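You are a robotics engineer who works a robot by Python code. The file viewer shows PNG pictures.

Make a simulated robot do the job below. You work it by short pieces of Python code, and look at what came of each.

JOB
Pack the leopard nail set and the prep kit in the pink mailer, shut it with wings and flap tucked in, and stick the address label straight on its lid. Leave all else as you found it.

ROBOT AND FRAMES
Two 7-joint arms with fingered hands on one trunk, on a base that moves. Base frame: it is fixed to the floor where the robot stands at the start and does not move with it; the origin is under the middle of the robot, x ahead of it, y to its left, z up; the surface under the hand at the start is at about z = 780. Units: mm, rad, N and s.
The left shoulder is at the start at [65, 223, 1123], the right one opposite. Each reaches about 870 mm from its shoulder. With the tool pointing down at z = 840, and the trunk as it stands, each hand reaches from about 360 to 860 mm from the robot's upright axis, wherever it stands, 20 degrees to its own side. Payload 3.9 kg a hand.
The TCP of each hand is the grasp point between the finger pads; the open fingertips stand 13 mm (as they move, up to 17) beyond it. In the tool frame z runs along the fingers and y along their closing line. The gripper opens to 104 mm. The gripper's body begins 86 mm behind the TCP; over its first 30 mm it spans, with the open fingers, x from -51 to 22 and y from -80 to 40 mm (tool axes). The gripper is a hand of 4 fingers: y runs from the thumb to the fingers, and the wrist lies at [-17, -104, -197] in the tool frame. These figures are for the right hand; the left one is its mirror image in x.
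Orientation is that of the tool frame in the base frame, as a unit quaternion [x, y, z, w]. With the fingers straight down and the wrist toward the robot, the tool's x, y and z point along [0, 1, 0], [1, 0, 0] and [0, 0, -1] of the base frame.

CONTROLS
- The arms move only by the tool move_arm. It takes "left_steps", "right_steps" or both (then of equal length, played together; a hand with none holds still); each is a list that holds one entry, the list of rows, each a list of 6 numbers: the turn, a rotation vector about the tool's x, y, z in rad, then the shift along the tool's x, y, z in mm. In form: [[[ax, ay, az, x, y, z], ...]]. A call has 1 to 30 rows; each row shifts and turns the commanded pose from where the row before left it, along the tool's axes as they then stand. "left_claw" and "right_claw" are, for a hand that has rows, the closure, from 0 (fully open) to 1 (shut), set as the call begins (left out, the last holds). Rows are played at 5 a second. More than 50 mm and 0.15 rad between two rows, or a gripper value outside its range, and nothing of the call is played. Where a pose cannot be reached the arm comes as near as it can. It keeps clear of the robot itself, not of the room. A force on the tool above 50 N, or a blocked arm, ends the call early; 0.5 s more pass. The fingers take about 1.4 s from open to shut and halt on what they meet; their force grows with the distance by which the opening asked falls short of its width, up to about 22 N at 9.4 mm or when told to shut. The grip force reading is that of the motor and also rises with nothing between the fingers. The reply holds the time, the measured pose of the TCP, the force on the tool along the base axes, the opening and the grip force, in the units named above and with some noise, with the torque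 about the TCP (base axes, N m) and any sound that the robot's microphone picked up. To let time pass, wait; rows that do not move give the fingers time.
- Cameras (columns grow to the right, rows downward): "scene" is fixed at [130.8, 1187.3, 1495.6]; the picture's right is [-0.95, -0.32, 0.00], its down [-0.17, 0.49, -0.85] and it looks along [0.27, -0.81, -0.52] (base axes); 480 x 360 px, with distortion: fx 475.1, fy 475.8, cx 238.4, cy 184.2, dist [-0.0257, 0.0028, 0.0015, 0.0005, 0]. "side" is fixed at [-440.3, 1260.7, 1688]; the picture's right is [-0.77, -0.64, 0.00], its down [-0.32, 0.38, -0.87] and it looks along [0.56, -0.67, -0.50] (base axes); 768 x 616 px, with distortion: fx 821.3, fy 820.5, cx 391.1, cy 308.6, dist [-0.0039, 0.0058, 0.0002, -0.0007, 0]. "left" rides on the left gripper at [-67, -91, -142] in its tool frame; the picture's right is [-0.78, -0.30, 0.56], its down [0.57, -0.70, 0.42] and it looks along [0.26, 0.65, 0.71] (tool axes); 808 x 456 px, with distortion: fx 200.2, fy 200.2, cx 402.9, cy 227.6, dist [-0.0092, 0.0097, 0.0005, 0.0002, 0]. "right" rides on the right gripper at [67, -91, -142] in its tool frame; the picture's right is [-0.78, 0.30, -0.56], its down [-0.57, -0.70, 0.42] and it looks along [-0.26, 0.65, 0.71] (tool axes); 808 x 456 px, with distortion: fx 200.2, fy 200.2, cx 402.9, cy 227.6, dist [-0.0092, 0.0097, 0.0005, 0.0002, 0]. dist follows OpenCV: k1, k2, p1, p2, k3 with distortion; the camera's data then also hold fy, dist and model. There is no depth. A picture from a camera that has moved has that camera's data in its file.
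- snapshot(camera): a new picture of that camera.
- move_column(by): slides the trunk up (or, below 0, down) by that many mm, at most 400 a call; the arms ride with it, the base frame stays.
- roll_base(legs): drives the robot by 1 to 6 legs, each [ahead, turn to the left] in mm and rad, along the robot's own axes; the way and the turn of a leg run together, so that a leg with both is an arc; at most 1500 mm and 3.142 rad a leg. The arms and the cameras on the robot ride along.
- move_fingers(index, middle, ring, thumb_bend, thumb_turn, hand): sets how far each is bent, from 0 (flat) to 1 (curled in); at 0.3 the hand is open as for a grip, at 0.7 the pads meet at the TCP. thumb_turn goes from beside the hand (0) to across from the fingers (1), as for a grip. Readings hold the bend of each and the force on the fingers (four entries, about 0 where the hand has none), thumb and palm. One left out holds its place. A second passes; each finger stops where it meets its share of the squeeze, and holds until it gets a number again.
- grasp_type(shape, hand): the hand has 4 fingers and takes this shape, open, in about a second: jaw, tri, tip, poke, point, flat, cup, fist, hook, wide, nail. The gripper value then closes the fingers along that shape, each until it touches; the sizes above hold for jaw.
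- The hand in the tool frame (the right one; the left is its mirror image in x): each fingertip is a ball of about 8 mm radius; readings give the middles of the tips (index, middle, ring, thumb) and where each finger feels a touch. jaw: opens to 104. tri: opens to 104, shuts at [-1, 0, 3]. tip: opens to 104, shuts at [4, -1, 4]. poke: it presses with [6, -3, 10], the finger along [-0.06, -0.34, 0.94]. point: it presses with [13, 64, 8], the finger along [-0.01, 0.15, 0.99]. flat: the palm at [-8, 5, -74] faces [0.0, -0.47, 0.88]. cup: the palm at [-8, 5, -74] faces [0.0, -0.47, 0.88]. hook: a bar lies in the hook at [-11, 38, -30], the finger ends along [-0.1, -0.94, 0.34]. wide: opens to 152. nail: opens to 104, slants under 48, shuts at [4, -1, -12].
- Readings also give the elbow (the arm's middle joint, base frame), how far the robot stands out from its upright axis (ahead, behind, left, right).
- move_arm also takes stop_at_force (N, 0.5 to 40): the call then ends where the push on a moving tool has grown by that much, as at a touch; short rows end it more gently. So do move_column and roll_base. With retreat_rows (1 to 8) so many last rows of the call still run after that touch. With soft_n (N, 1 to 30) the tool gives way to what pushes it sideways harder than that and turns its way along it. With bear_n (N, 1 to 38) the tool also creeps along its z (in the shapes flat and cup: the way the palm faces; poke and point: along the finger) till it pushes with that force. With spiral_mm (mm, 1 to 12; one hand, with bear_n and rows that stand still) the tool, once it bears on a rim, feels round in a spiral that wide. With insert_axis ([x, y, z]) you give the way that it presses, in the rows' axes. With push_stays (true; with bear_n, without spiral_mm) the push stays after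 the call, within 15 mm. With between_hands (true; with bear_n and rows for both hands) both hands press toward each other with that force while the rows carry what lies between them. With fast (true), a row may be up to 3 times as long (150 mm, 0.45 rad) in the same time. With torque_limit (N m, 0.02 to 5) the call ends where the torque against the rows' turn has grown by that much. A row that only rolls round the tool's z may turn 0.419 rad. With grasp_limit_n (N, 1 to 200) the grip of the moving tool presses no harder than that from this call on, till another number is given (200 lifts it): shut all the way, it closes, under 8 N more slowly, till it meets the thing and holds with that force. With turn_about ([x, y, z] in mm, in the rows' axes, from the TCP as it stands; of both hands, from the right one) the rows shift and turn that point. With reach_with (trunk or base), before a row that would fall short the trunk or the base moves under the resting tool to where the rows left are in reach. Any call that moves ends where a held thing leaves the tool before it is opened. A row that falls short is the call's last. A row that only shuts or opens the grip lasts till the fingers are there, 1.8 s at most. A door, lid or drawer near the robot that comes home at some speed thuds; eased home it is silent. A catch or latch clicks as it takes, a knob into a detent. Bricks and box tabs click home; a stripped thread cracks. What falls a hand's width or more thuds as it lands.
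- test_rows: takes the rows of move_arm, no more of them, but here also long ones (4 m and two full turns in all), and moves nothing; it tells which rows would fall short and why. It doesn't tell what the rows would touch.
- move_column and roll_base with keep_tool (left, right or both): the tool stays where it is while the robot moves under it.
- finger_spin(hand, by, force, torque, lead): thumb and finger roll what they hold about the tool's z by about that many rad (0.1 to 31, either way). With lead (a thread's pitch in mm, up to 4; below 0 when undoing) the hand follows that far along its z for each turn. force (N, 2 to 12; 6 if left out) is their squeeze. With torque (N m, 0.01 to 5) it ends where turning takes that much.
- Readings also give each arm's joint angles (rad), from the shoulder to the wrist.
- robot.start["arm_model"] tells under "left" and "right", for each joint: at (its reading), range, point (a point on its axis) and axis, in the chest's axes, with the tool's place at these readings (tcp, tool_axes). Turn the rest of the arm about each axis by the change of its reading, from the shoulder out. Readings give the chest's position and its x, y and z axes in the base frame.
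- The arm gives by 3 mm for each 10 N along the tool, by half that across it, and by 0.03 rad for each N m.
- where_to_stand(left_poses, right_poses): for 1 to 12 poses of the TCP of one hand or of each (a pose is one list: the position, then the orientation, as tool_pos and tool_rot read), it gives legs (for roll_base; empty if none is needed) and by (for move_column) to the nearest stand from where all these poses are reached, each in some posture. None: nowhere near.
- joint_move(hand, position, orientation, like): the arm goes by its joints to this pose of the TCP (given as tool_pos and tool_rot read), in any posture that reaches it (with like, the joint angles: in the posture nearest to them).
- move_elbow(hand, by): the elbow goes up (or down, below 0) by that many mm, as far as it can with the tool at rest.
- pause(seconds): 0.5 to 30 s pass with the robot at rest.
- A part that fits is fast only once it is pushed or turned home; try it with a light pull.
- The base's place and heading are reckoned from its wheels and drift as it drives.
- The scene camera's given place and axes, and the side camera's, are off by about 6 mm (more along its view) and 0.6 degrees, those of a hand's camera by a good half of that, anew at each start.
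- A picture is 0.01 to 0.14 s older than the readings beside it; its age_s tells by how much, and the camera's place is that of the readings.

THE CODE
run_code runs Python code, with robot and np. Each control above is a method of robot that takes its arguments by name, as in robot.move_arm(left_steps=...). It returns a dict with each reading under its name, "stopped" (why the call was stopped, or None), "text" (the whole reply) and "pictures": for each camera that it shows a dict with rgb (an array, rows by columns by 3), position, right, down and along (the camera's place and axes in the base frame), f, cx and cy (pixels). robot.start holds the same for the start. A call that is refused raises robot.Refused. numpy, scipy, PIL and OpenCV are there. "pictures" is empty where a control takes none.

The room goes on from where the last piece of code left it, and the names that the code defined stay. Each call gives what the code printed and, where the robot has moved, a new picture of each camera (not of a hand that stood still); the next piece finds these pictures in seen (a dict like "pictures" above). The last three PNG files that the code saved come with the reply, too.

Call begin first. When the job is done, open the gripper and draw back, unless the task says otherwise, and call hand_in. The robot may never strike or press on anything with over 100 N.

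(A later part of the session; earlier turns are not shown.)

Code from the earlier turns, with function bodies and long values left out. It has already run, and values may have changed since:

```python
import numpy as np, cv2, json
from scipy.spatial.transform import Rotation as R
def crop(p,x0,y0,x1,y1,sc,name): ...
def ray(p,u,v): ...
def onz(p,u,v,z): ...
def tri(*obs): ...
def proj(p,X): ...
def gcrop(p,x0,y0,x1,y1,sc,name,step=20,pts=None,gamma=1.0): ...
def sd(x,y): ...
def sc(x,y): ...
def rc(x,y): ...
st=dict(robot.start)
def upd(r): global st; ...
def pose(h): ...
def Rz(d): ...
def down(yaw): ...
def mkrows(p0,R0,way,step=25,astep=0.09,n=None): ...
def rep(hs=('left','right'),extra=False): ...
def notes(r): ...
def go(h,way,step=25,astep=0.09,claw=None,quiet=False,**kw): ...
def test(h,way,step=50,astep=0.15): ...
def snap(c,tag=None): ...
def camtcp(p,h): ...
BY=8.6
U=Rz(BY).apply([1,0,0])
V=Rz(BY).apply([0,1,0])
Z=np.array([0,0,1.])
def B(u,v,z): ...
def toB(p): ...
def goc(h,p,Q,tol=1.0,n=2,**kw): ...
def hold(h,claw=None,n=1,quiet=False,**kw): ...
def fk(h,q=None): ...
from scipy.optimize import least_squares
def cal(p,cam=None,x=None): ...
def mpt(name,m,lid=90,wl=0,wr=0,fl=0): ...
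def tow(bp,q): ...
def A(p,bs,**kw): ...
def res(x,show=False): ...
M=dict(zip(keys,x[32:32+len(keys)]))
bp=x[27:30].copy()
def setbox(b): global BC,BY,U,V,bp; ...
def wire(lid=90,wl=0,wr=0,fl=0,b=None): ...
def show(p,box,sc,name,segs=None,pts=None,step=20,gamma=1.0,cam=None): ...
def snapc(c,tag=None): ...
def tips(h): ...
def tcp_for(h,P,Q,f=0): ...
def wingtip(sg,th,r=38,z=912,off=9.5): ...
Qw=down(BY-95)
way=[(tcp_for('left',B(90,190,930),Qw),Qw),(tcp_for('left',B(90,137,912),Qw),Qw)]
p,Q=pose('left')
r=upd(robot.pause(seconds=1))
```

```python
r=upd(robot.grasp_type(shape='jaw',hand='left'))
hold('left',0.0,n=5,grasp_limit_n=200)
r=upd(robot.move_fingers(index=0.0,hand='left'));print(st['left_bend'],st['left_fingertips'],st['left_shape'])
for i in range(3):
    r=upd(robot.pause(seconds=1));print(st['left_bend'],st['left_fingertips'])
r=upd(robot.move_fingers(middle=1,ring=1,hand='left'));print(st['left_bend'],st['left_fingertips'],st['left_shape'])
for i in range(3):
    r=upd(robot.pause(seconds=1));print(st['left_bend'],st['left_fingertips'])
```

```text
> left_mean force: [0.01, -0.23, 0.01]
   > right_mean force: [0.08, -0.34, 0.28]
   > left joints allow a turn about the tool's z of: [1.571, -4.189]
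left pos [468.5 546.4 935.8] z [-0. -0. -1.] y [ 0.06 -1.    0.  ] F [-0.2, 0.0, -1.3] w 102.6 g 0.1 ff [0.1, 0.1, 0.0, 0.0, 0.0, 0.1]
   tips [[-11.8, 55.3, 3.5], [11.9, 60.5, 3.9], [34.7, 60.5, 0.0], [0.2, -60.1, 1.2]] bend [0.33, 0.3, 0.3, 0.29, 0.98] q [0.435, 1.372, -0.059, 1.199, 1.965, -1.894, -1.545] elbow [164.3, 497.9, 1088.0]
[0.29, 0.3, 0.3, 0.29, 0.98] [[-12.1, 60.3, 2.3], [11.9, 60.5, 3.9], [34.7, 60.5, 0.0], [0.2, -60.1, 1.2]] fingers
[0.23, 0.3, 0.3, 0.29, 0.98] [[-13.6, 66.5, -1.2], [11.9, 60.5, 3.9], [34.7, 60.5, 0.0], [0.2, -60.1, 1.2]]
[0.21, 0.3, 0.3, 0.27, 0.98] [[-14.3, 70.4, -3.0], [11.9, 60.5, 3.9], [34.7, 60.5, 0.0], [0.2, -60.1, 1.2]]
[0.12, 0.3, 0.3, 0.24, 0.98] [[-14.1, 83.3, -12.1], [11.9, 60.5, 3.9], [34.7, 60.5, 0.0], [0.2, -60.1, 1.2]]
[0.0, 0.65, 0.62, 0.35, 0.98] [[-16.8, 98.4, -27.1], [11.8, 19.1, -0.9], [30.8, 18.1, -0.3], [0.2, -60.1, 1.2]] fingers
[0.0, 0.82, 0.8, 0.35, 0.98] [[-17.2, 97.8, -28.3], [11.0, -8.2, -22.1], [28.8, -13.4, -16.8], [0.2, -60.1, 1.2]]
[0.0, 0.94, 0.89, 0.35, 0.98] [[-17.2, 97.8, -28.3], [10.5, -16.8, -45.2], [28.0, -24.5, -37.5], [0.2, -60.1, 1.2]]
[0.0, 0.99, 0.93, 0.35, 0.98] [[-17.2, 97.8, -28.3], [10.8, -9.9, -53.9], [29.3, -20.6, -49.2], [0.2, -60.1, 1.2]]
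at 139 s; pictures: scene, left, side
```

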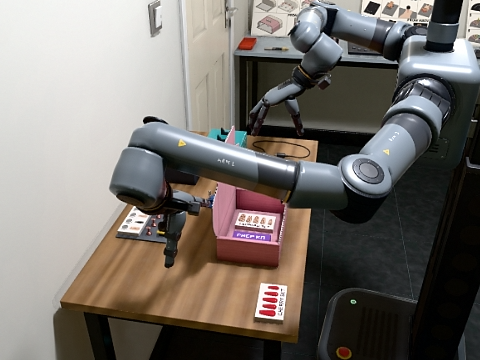

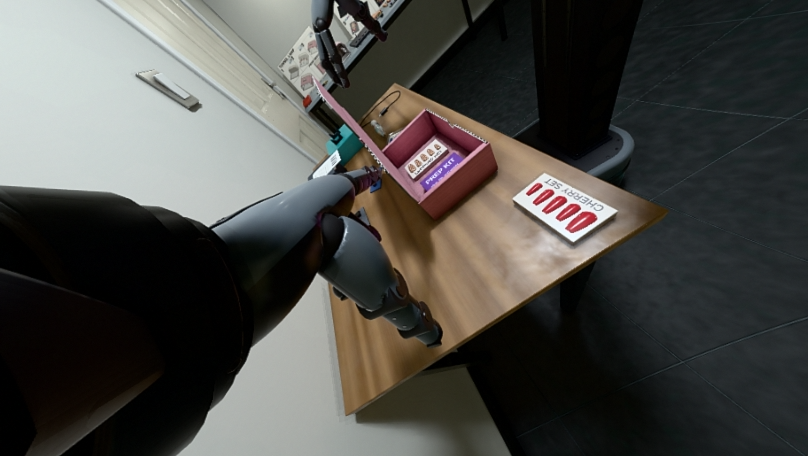

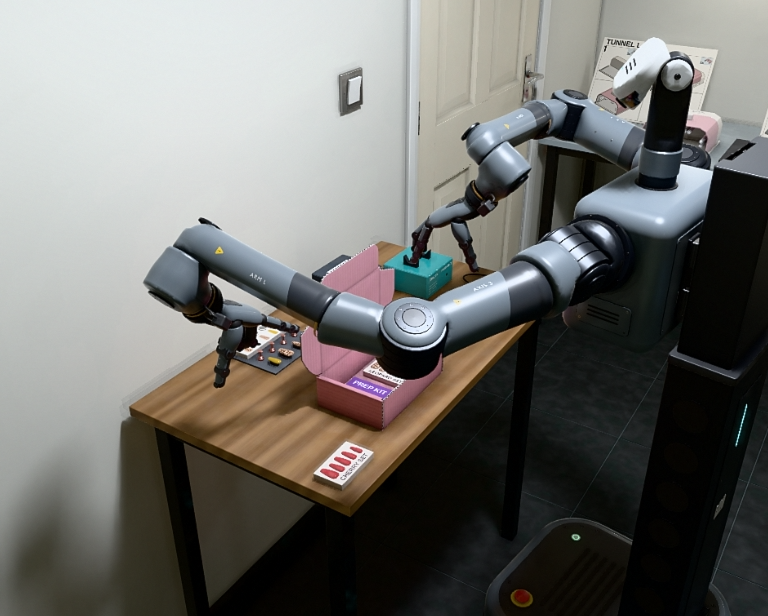

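```python
def tipgo(h,P,Q,f=0,**kw):
    if not isinstance(P,list): P=[P]
    return go(h,[(tcp_for(h,x,Q,f),Q) for x in P],**kw)
def touch(r,h):
    return [l for l in r['text'].split('\n') if l.startswith(h+'_touch')]
tipgo('left',[B(90,175,925),B(88,137,912)],Qw,step=12,quiet=True)
print(toB(tips('left')[0]))
for th in (0,15,30,45):
    r=tipgo('left',wingtip(1,th),Qw,step=4,quiet=True)
    print(th,toB(tips('left')[0]),st['left_finger forces'],st['left_force'],touch(r,'left'))
p=snapc('left');show(p,(250,0,560,280),3.5,'a.png',wire(wl=45),pts=tips('left'))
p=snapc('right');show(p,(40,0,420,300),3,'b.png',wire(wl=45),pts=tips('left'))
```

```text
[ 84.4 137.3 913.3]
0 [ 78.2 134.8 912. ] [0.0, 0.0, 0.1, 0.0, 0.1, 0.0] [-0.9, -0.2, 0.6] []
15 [ 68.  138.1 911.6] [0.3, 0.0, 0.0, 0.0, 0.1, 0.0] [0.1, 0.6, 0.2] []
30 [ 59.5 142.  906.5] [0.4, 0.0, 0.0, 0.0, 0.0, 0.0] [0.2, -0.7, -0.6] []
45 [ 48.9 131.6 913.7] [0.1, 0.0, 0.0, 0.0, 0.1, 0.0] [-0.3, 0.3, -1.0] []
at 146 s; pictures: scene, left, side, a.png, b.png
```

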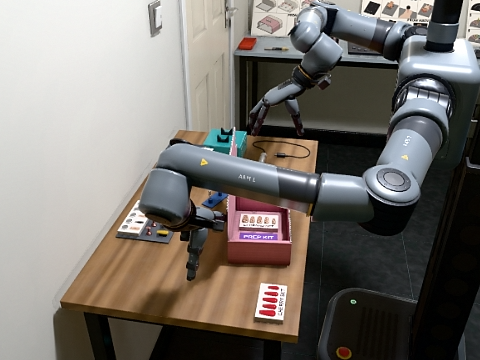

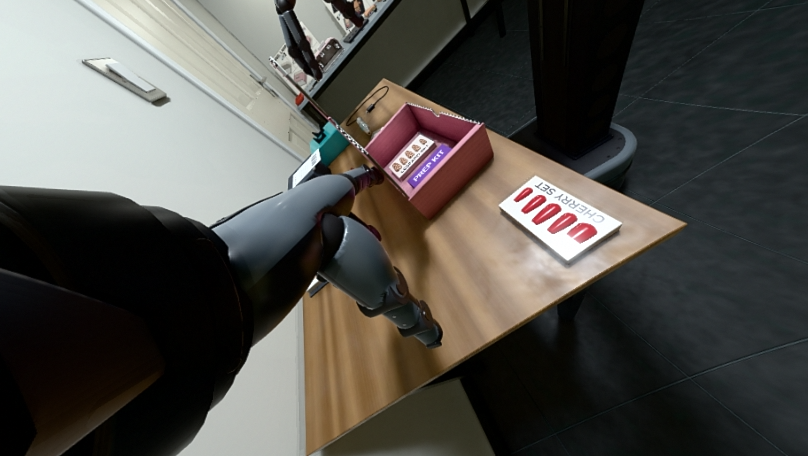

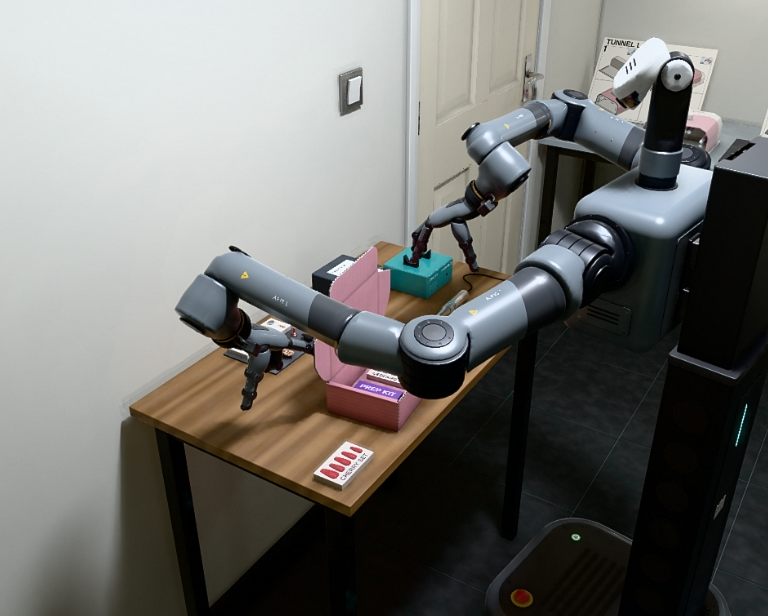

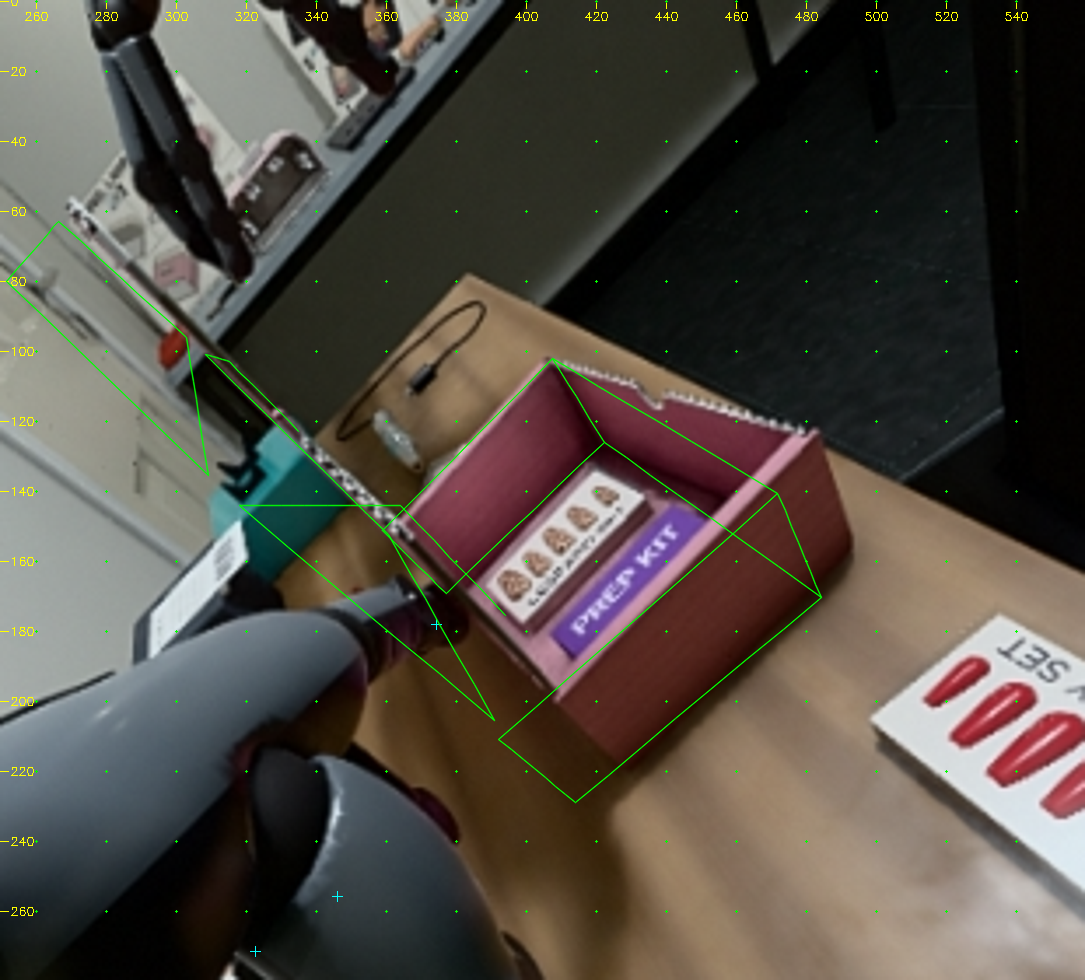

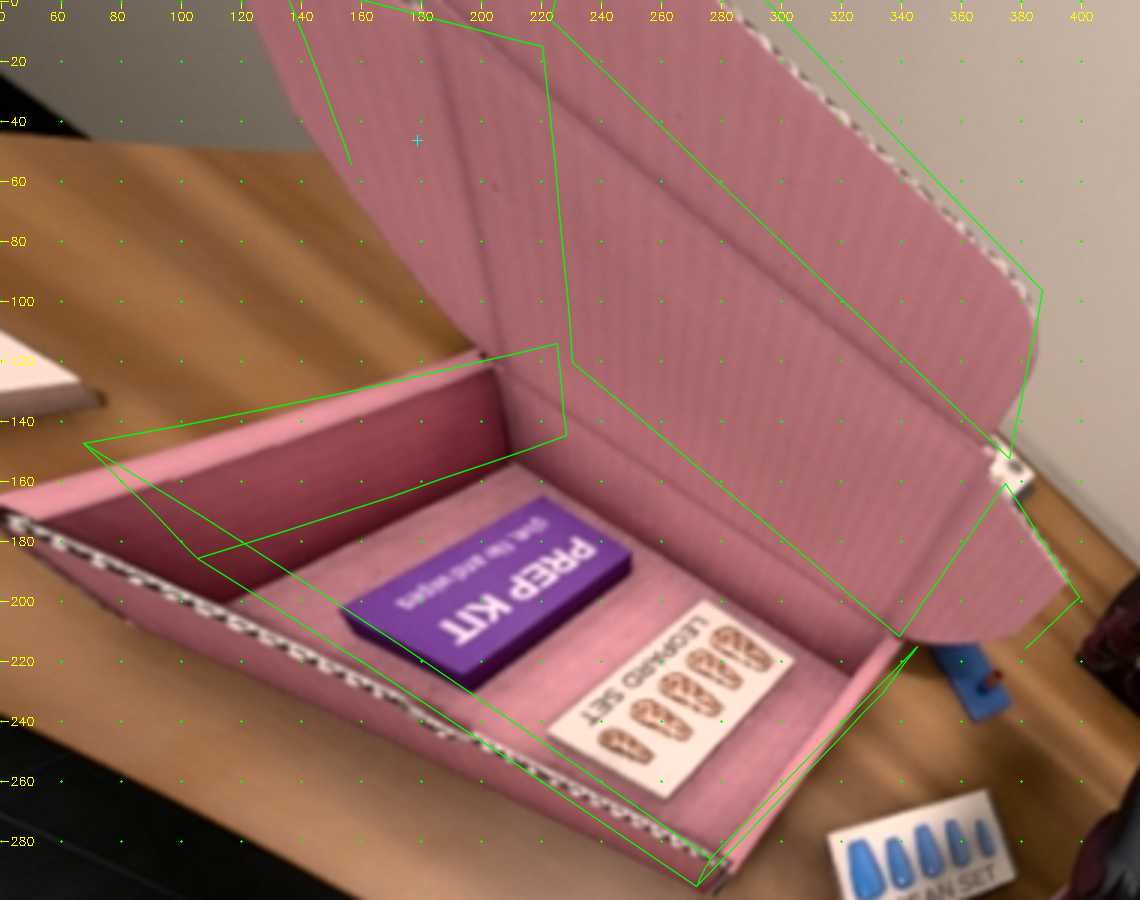

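```python
CMD={h:pose(h) for h in ('left','right')}
def sync(h): CMD[h]=pose(h)
def _after(h,pe,Qe,r,gain=0.3):
    pm,Qm=pose(h)
    if r['stopped'] or np.linalg.norm(pm-pe)>12: CMD[h]=(pm,Qm)
    else: CMD[h]=(pe+gain*(pm-pe),Qe*R.from_rotvec(gain*(Qe.inv()*Qm).as_rotvec()))
def _end(p,Q,rows):
    for w in rows: p=p+Q.apply(w[3:]);Q=Q*R.from_rotvec(w[:3])
    return p,Q
def go(h,way,step=25,astep=0.09,claw=None,quiet=False,gain=0.3,**kw):
    if not isinstance(way,list): way=[way]
    p,Q=CMD[h]
    rows=mkrows(p,Q,way,step,astep)
    for i in range(0,len(rows),30):
        a={h+'_steps':[rows[i:i+30]]}
        if claw is not None: a[h+'_claw']=claw
        r=upd(robot.move_arm(**a,**kw)); p,Q=_end(p,Q,rows[i:i+30])
        if not quiet or r['stopped']: notes(r)
        if r['stopped']: break
    _after(h,p,Q,r,gain)
    if not quiet: rep([h])
    return r
def go2(wl,wr,n=None,step=15,astep=0.08,quiet=False,gain=0.3,**kw):
    # equal-length waypoint lists
    pl,Ql=CMD['left'];pr_,Qr=CMD['right'];RL=[];RR=[]
    for a,b in zip(wl,wr):
        k=n or max(len(mkrows(pl,Ql,[a],step,astep)),len(mkrows(pr_,Qr,[b],step,astep)))
        ra=mkrows(pl,Ql,[a],n=k);rb=mkrows(pr_,Qr,[b],n=k);RL+=ra;RR+=rb
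        pl,Ql=_end(pl,Ql,ra);pr_,Qr=_end(pr_,Qr,rb)
    for i in range(0,len(RL),30):
        r=upd(robot.move_arm(left_steps=[RL[i:i+30]],right_steps=[RR[i:i+30]],**kw))
        if not quiet or r['stopped']: notes(r)
        if r['stopped']: break
    _after('left',pl,Ql,r,gain);_after('right',pr_,Qr,r,gain)
    if not quiet: rep()
    return r
def notes(r):
    for l in r['text'].split('\n'):
        if l.split(':')[0] not in robot.start and l.strip() and 'joints allow' not in l and 'mean force' not in l: print('   >',l)
def fitbox(ob,ang=None,free=(),setit=True,b0=None):
    # ob: list of (pic, dict(name=(u,v)))
    ang=dict(dict(lid=90,wl=0,wr=0,fl=0),**(ang or {}))
    b0=np.array(bp if b0 is None else b0)
    def f(x):
        a=dict(ang,**dict(zip(free,x[3:])));r=[]
        for p,d in ob:
            q=cal(p)
            for n,uv in d.items(): r+=list(proj(q,tow(x[:3],mpt(n,M,**a)))[0]-uv)
        return np.array(r+list((x[:3]-b0)*0.02))
    s_=least_squares(f,np.r_[b0,[ang[k] for k in free]],loss='soft_l1')
    a=dict(ang,**dict(zip(free,s_.x[3:])))
    print('box',s_.x[:3].round(1),{k:round(float(v),1) for k,v in a.items()},'res',np.abs(s_.fun).max().round(1),np.sqrt((s_.fun**2).mean()).round(1))
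    if setit: setbox(s_.x[:3])
    return a
t=tips('left')[0]
tipgo('left',[t+12*U+10*V,t+20*U+60*V],Qw,step=8)
pa=snapc('left');pb=snapc('right')
show(pa,(240,30,520,250),4,'a.png',step=10)
show(pb,(0,0,420,310),3,'b.png')
```

```text
left pos [451.6 580.6 889. ] z [ 0.   -0.01 -1.  ] y [ 0.06 -1.    0.01] F [-0.8, 1.2, -0.6] w 147.3 g 0.0 ff [0.1, 0.0, 0.1, 0.0, 0.0, 0.1]
at 148 s; pictures: scene, left, side, a.png, b.png
```

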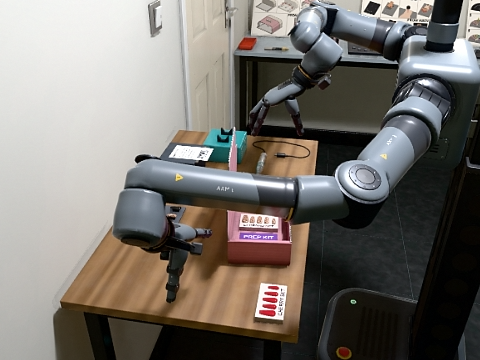

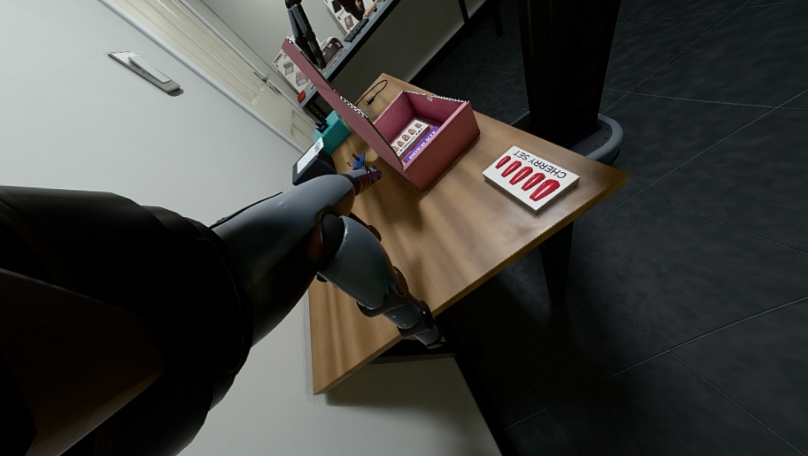

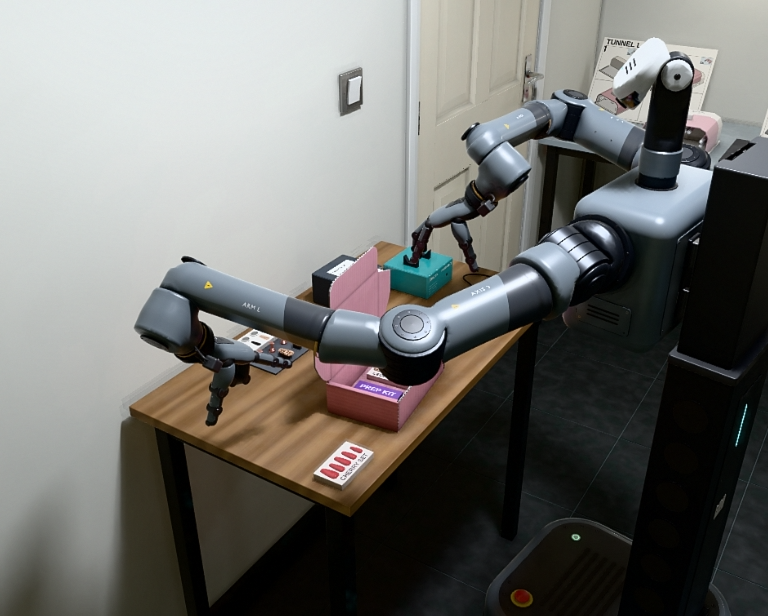

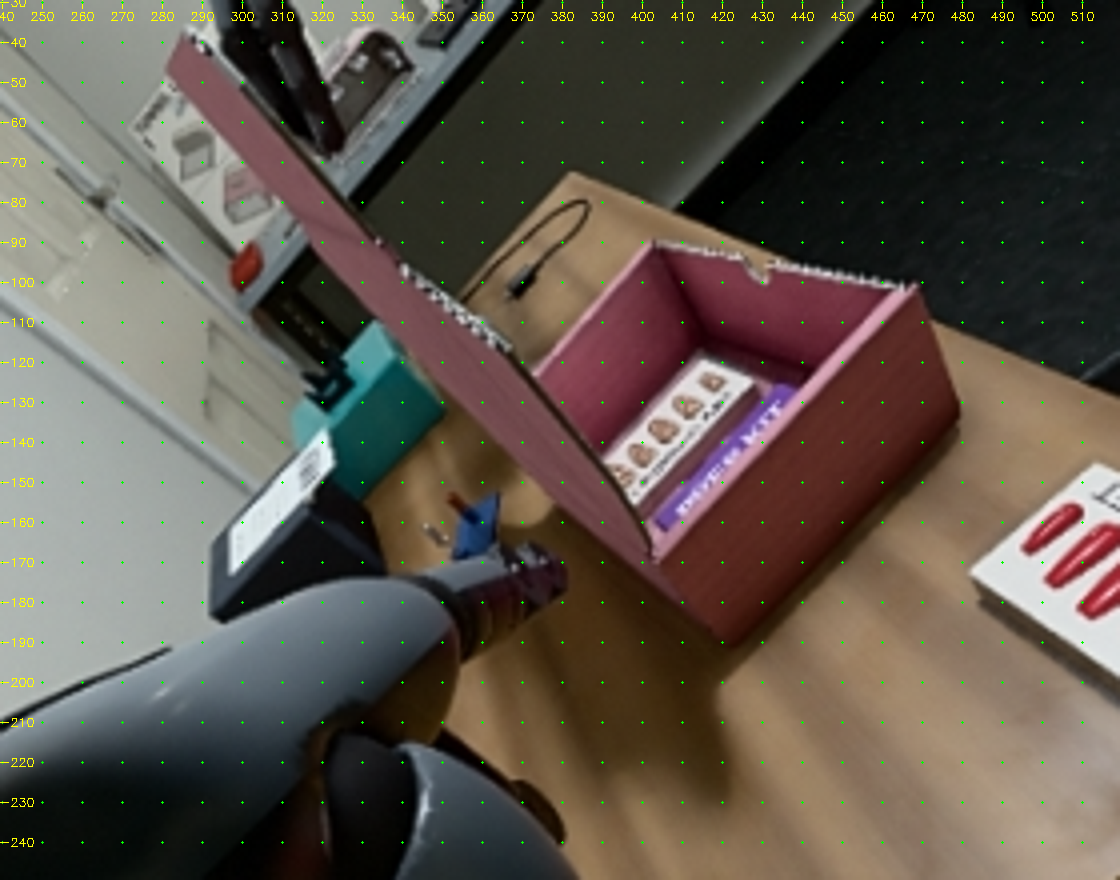

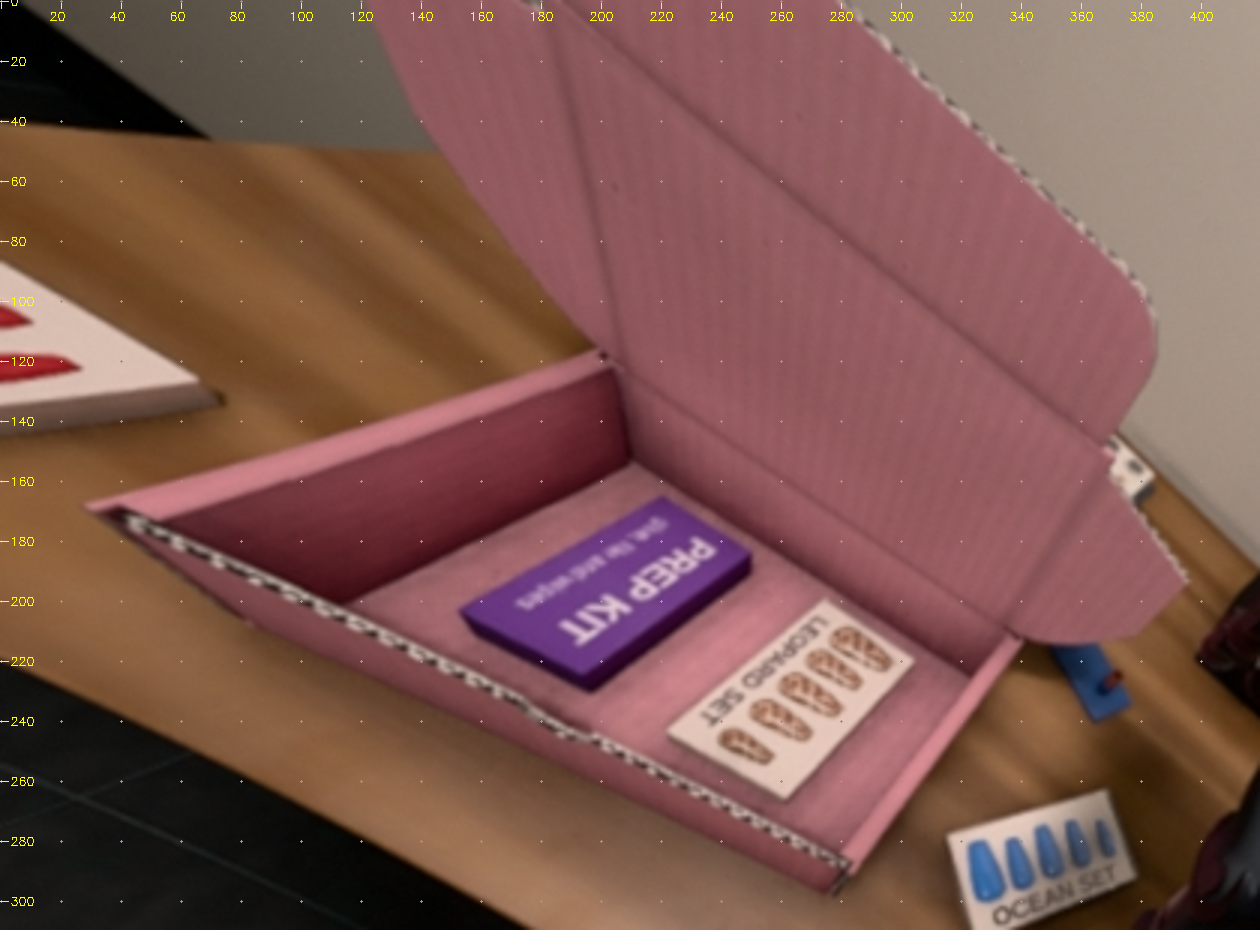

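```python
a=fitbox([(pa,dict(FR=(403,89.5),FL=(468.5,100.5),FbL=(479.5,133),BbL=(422.5,191.5),BL=(404,170),wtL=(367,117))),(pb,dict(FL=(28,168),FR=(284,288),FbR=(278,298),BL=(200,115.5),BR=(342,213),wtR=(395.5,193),ltR=(367,148)))],free=('lid','wl','wr'))
q=cal(pb)
print('kit',toB(onz(q,193,226,800)),toB(onz(q,250,184,800)),'leo',toB(onz(q,221.5,244,792)),toB(onz(q,275.5,199.5,792)))
r=upd(robot.grasp_type(shape='poke',hand='right'));r=upd(robot.pause(seconds=1));rep(['right'],True)
Qh=down(BY+10)
way=[(tcp_for('right',B(-40,-100,960),Qh),Qh),(tcp_for('right',B(-15,5,900),Qh),Qh)]
test('right',way+[(tcp_for('right',B(-5,5,790),Qh),Qh)])
r=go('right',way)
pb=snapc('right');show(pb,(100,0,520,400),2.8,'b.png',wire(),pts=list(tips('right'))+[B(-5,5,783)])
```

```text
box [387.7 281.4  15.8] {'lid': 88.9, 'wl': 1.8, 'wr': 0.1, 'fl': 0.0} res 1.9 1.0
kit [-43.8  22.8 800. ] [ 47.1  23.4 800. ] leo [-45.1 -11.4 792. ] [ 52.3 -14.6 792. ]
right pos [399.9  99.  979.3] z [ 0.   -0.01 -1.  ] y [ 0.97  0.26 -0.  ] F [-0.1, -0.4, -0.3] w 0.0 g 0.0 ff [0.0, 0.1, 0.0, 0.0, 0.0, 0.0]
   tips [[5.8, -12.3, -1.9], [-11.2, -3.1, -45.5], [-29.9, -7.4, -54.3], [18.0, 0.9, -36.4]] bend [0.75, 0.93, 0.95, 1.0, 0.84] q [1.63, 0.651, -1.169, 2.012, -2.011, 1.545, -1.709] elbow [369.0, -280.4, 1187.8]
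every row is in reach
right fingertips at the last pose, as now bent (base frame): [[382.0, 287.0, 792.0], [398.0, 275.0, 835.0], [403.0, 256.0, 844.0], [389.0, 303.0, 826.0]]
right pos [387.2 284.  900.3] z [-0.  0. -1.] y [ 0.9   0.43 -0.  ] F [-0.6, 0.0, 0.3] w 0.0 g 0.1 ff [0.0, 0.1, 0.0, 0.0, 0.0, 0.0]
at 153 s; pictures: scene, right, side, b.png
```

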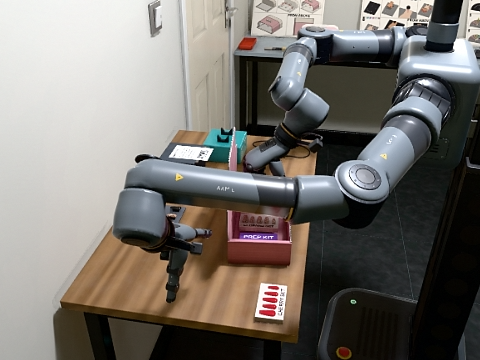

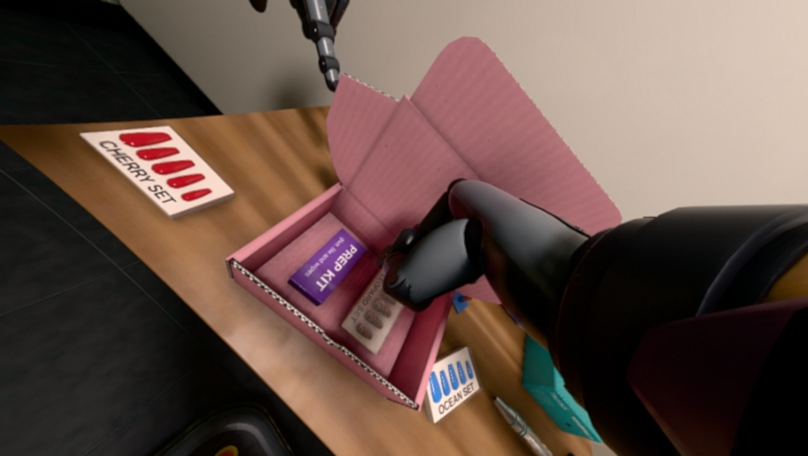

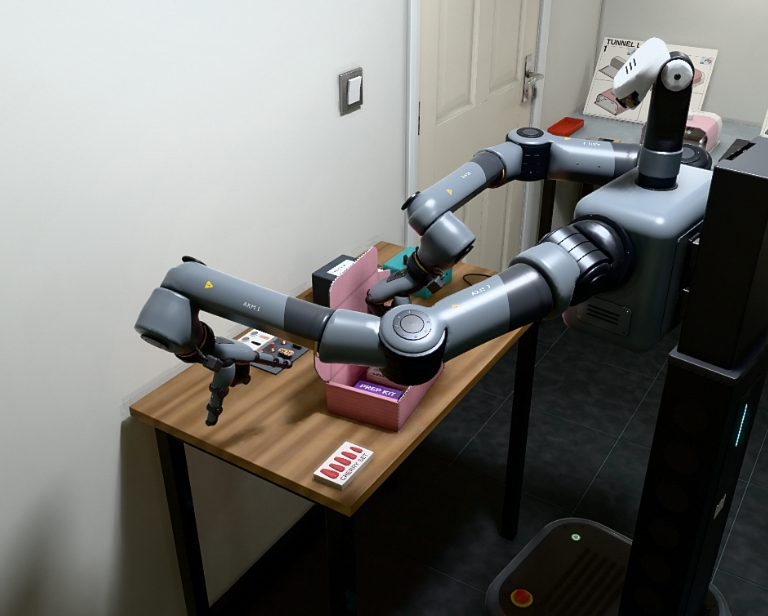

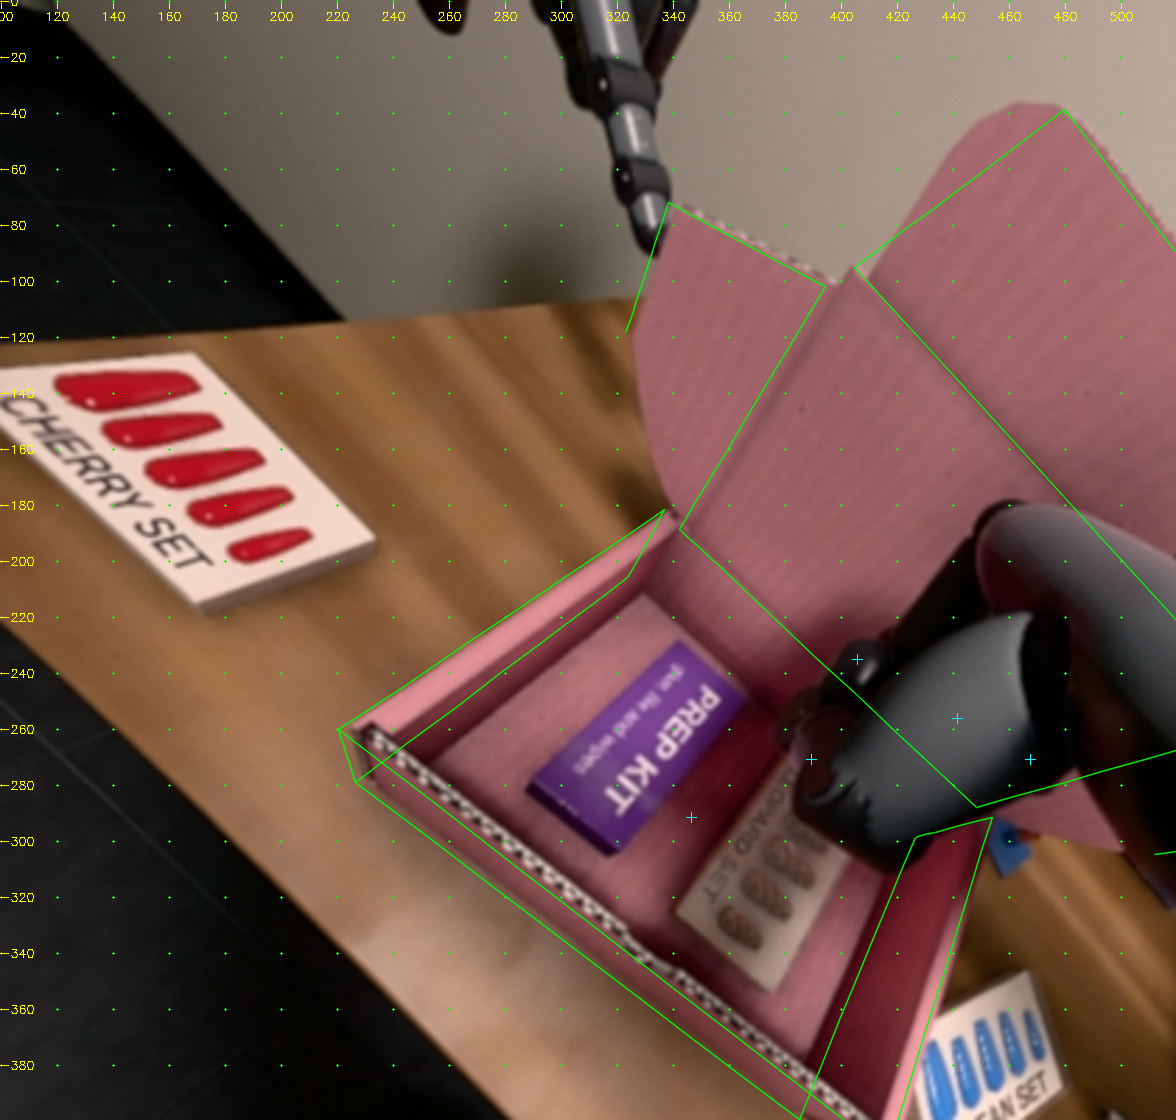

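```python
r=tipgo('right',[B(-8,5,860),B(-8,5,815)],Qh,step=10,stop_at_force=3)
print(toB(tips('right')))
if not r['stopped']:
    r=tipgo('right',[B(-8,5,785)],Qh,step=2,stop_at_force=3)
    print(toB(tips('right')))
    if tips('right')[0][2]<795:
        r=hold('right',n=8,bear_n=9,push_stays=True)
        print(toB(tips('right')))
```

```text
right pos [393.4 285.8 813.9] z [-0.  0. -1.] y [ 0.9   0.43 -0.  ] F [-0.4, -0.1, -0.2] w 0.0 g 0.1 ff [0.0, 0.0, 0.0, 0.0, 0.1, 0.0]
[[ -7.9   6.4 817.3]
 [  5.6  -9.  859.4]
 [  4.6 -28.2 868.2]
 [  4.6  20.5 850.3]]
   > right_touch: [[9.6, -11.9, 6.0], -, -, -]
   > stopped in row 15 (right hand): the force on the tool changed by as much as was asked; the commanded pose now lies on the row's line, as far along as the tool got
right pos [394.7 286.  787.8] z [-0.  0. -1.] y [ 0.9   0.43 -0.  ] F [0.4, 0.2, 1.3] w 0.0 g 0.0 ff [0.8, 0.0, 0.0, 0.0, 0.0, 0.0]
STOPPED stopped in row 15 (right hand): the force on the tool changed by as much as was asked; the commanded pose now lies on the row's line, as far along as the tool got
[[ -6.6   6.2 791.3]
 [  7.   -9.2 833.3]
 [  6.  -28.4 842. ]
 [  6.4  21.3 822.5]]
   > right_still pressing with: 9
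   > right_touch: [[9.6, -8.0, 8.1], -, -, -]
right pos [389.1 282.8 790.8] z [-0.01  0.   -1.  ] y [ 0.9   0.44 -0.  ] F [-3.9, -4.3, 12.3] w 0.0 g 0.0 ff [12.2, 0.1, 0.1, 0.0, 0.0, 0.0]
   tips [[5.8, -9.4, -0.3], [-11.2, -3.1, -45.5], [-29.9, -7.4, -54.3], [18.5, 3.5, -35.1]] bend [0.74, 0.93, 0.95, 1.0, 0.84] q [1.527, -0.044, -1.471, 1.316, -2.306, 1.187, -1.744] elbow [351.1, -102.0, 1093.9]
[[ -8.5   5.  791.2]
 [  0.9 -10.9 836.2]
 [ -0.  -30.1 844.9]
 [  2.2  19.5 826. ]]
at 163 s; pictures: scene, right, side
```

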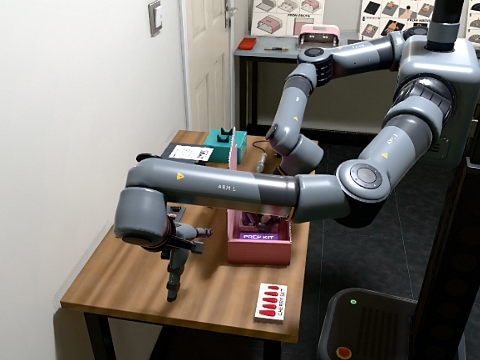

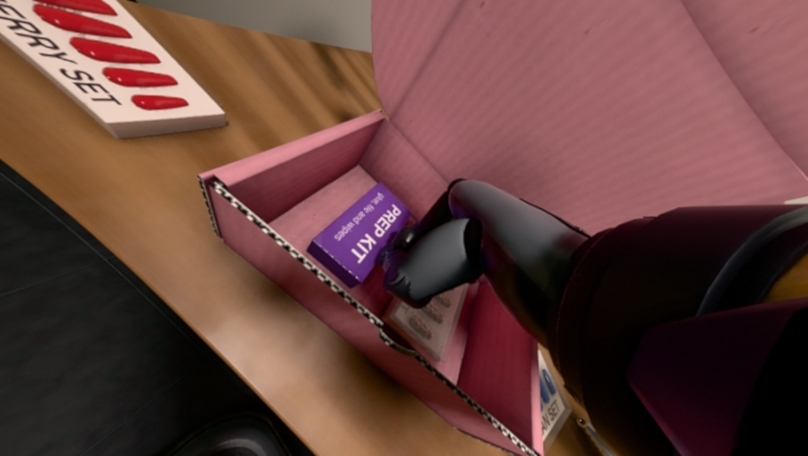

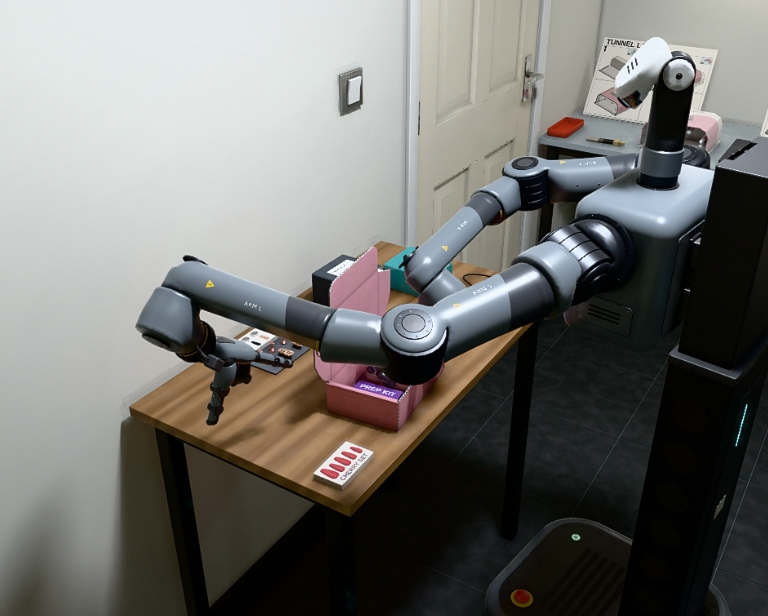

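```python
Qw=down(BY-95)
sync('right')
tipgo('left',[B(92,190,902),B(88,141,900)],Qw,step=12,quiet=True)
print(toB(tips('left')[0]))
for th in (0,15,30,45):
    r=tipgo('left',wingtip(1,th,r=42,z=900),Qw,step=4,quiet=True)
    print(th,toB(tips('left')[0]),st['left_finger forces'],st['left_force'],touch(r,'left'),st['right_force'])
pa=snapc('left');show(pa,(240,30,520,250),3.5,'a.png',wire(wl=45),pts=tips('left'))
pb=snapc('right');show(pb,(150,0,600,300),2.4,'b.png',wire(wl=45),pts=tips('left'))
```

```text
[ 87.  140.9 899.9]
0 [ 78.4 142.5 899.1] [0.0, 0.0, 0.0, 0.0, 0.1, 0.0] [-0.3, 0.5, 0.4] [] [-2.7, -3.2, 12.3]
15 [ 68.5 142.5 900.5] [1.4, 0.0, 0.0, 0.0, 0.0, 0.1] [1.0, -0.5, 0.0] ['left_touch: [[-23.2, 103.5, -29.2], -, -, -]'] [-3.4, -3.0, 12.0]
30 [ 55.1 141.1 898.8] [2.9, 0.0, 0.0, 0.0, 0.0, 0.0] [1.8, 1.2, -1.3] ['left_touch: [[-21.6, 105.9, -28.5], -, -, -]'] [-5.3, -4.0, 13.9]
45 [ 46.1 138.2 899.2] [3.0, 0.0, 0.1, 0.0, 0.0, 0.1] [2.3, 2.6, 0.1] ['left_touch: [[-22.5, 104.5, -27.1], -, -, -]'] [-4.0, -3.1, 12.3]
at 170 s; pictures: scene, left, side, a.png, b.png
```

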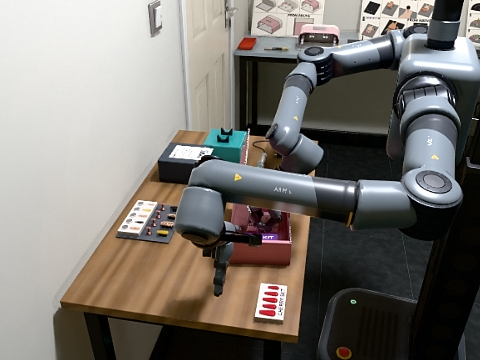

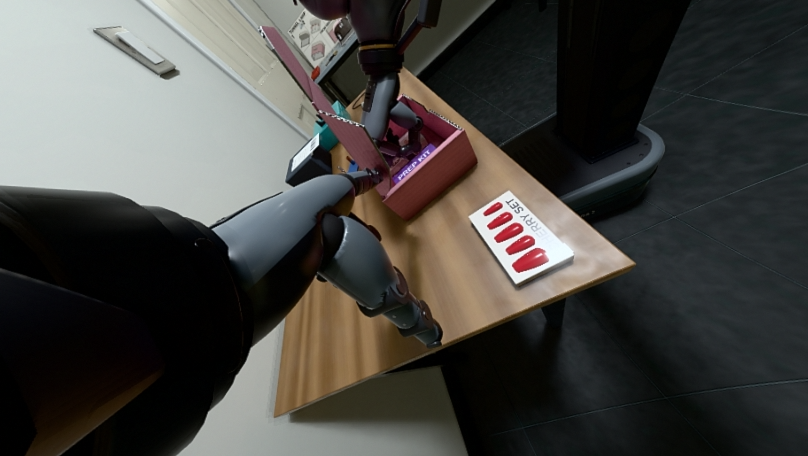

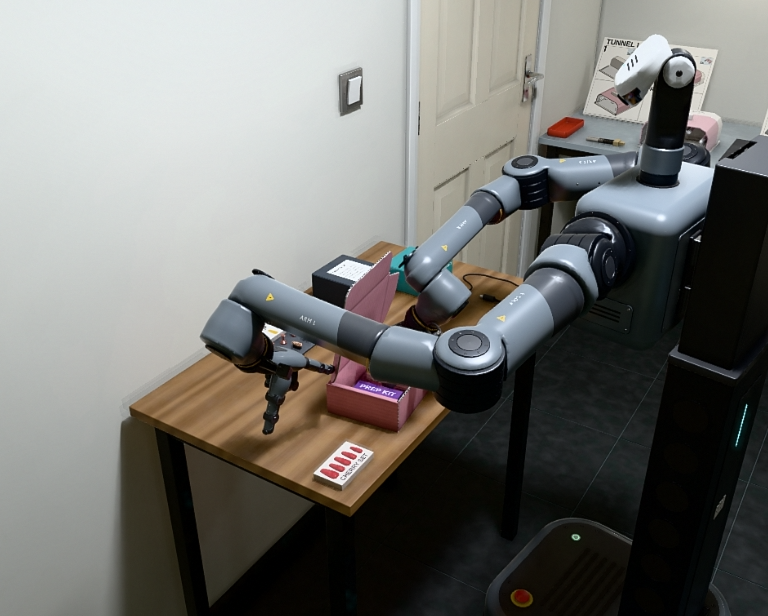

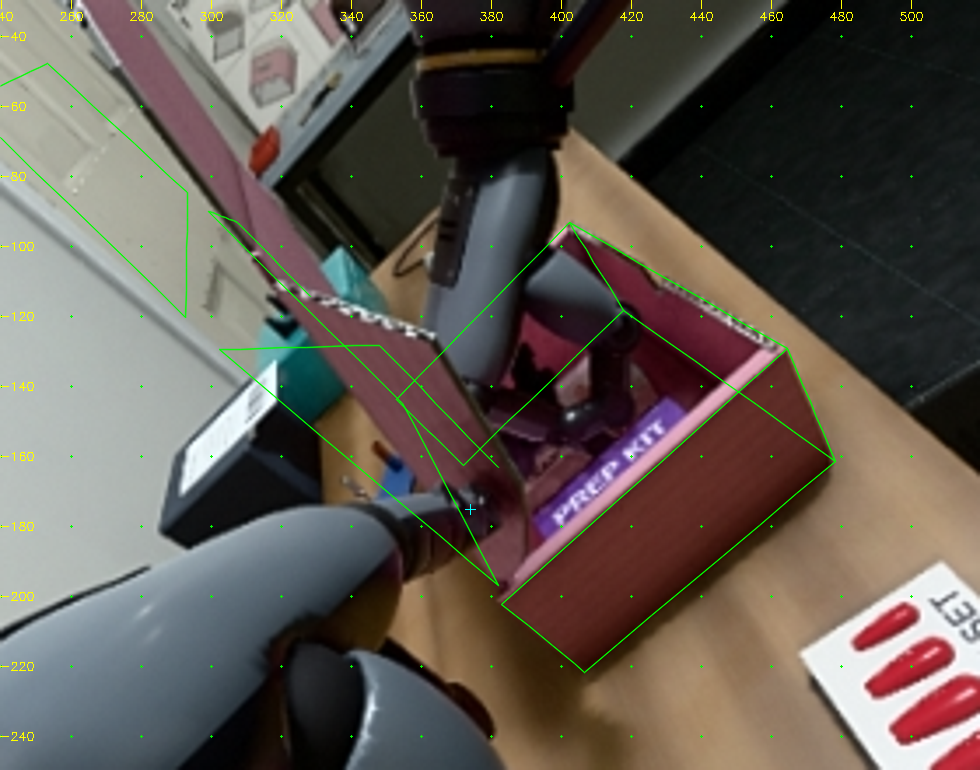

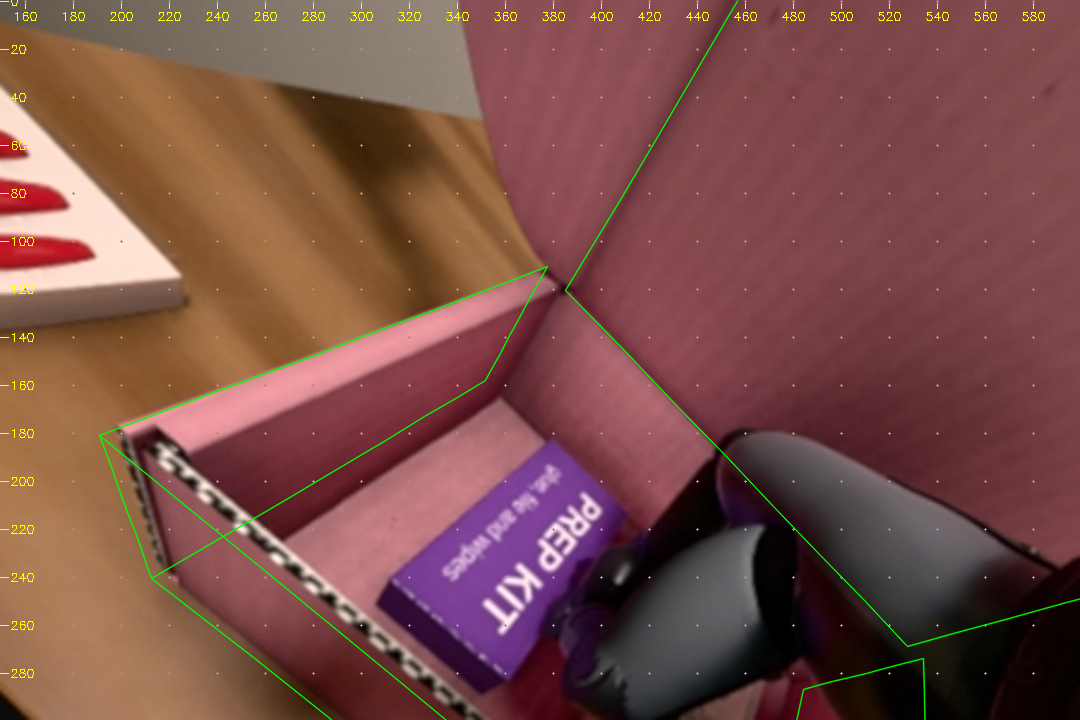

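```python
def fitang(ob,ang=None,free=('lid',)):
    ang=dict(dict(lid=90,wl=0,wr=0,fl=0),**(ang or {}))
    def f(x):
        a=dict(ang,**dict(zip(free,x)));r=[]
        for p,d in ob:
            q=cal(p)
            for n,uv in d.items(): r+=list(proj(q,tow(bp,mpt(n,M,**a)))[0]-uv)
        return np.array(r)
    s_=least_squares(f,[ang[k] for k in free],loss='soft_l1')
    a=dict(ang,**dict(zip(free,s_.x)))
    print({k:round(float(v),1) for k,v in a.items()},'res',s_.fun.round(1));return a
a=fitang([(pa,dict(wtL=(364,125),w3L=(321,112),ltL=(313,104)))],dict(wl=30),free=('lid','wl'))
def lidframe(lid):
    a=np.radians(lid); e=-np.cos(a)*U+np.sin(a)*Z; nn=-np.sin(a)*U-np.cos(a)*Z
    return B(M['uh'],0,780+M['H']),e,nn
def wingtip2(sg,th,lid,r=42,s=60,off=9.5):
    o,e,nn=lidframe(lid);t=np.radians(th)
    return o+e*s+sg*V*(M['Vw']+r*np.cos(t)+off*np.sin(t))+nn*(r*np.sin(t)-off*np.cos(t))
print(toB(wingtip2(1,a['wl'],a['lid'])),toB(tips('left')[0]))
for th in (45,60,75,90):
    r=tipgo('left',wingtip2(1,th,84,r=40),Qw,step=4,quiet=True)
    print(th,toB(tips('left')[0]),st['left_finger forces'],st['left_force'],touch(r,'left'),st['right_force'])
pa=snapc('left');show(pa,(240,10,520,250),3.5,'a.png',wire(lid=84,wl=90),pts=tips('left'))
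```

```text
{'lid': 78.9, 'wl': 34.9, 'wr': 0.0, 'fl': 0.0} res [ 2.2  1.2 -0.6  1.1 -0.4 -2.2]
[ 40.7 139.  897.3] [ 46.1 138.2 899.2]
45 [ 41.  134.8 896.8] [3.0, 0.1, 0.0, 0.1, 0.1, 0.1] [2.0, 2.1, -0.2] ['left_touch: [[-21.8, 105.4, -25.3], -, -, -]'] [-3.3, -3.1, 12.1]
60 [ 31.1 129.1 897.7] [2.6, 0.0, 0.1, 0.1, 0.0, 0.0] [1.8, 2.4, 0.9] ['left_touch: [[-22.6, 103.8, -25.1], -, -, -]'] [-5.2, -2.0, 12.9]
75 [ 24.6 118.5 898.7] [2.4, 0.1, 0.0, 0.0, 0.0, 0.0] [0.8, 1.5, 0.3] ['left_touch: [[-23.0, 104.7, -24.7], -, -, -]'] [-4.2, -2.5, 12.2]
90 [ 21.5 107.7 896.5] [2.3, 0.0, 0.1, 0.1, 0.0, 0.1] [0.7, 2.3, -0.1] ['left_touch: [[-12.8, 105.0, -25.5], -, -, -]'] [-3.2, -1.9, 12.3]
at 174 s; pictures: scene, left, side, a.png
```

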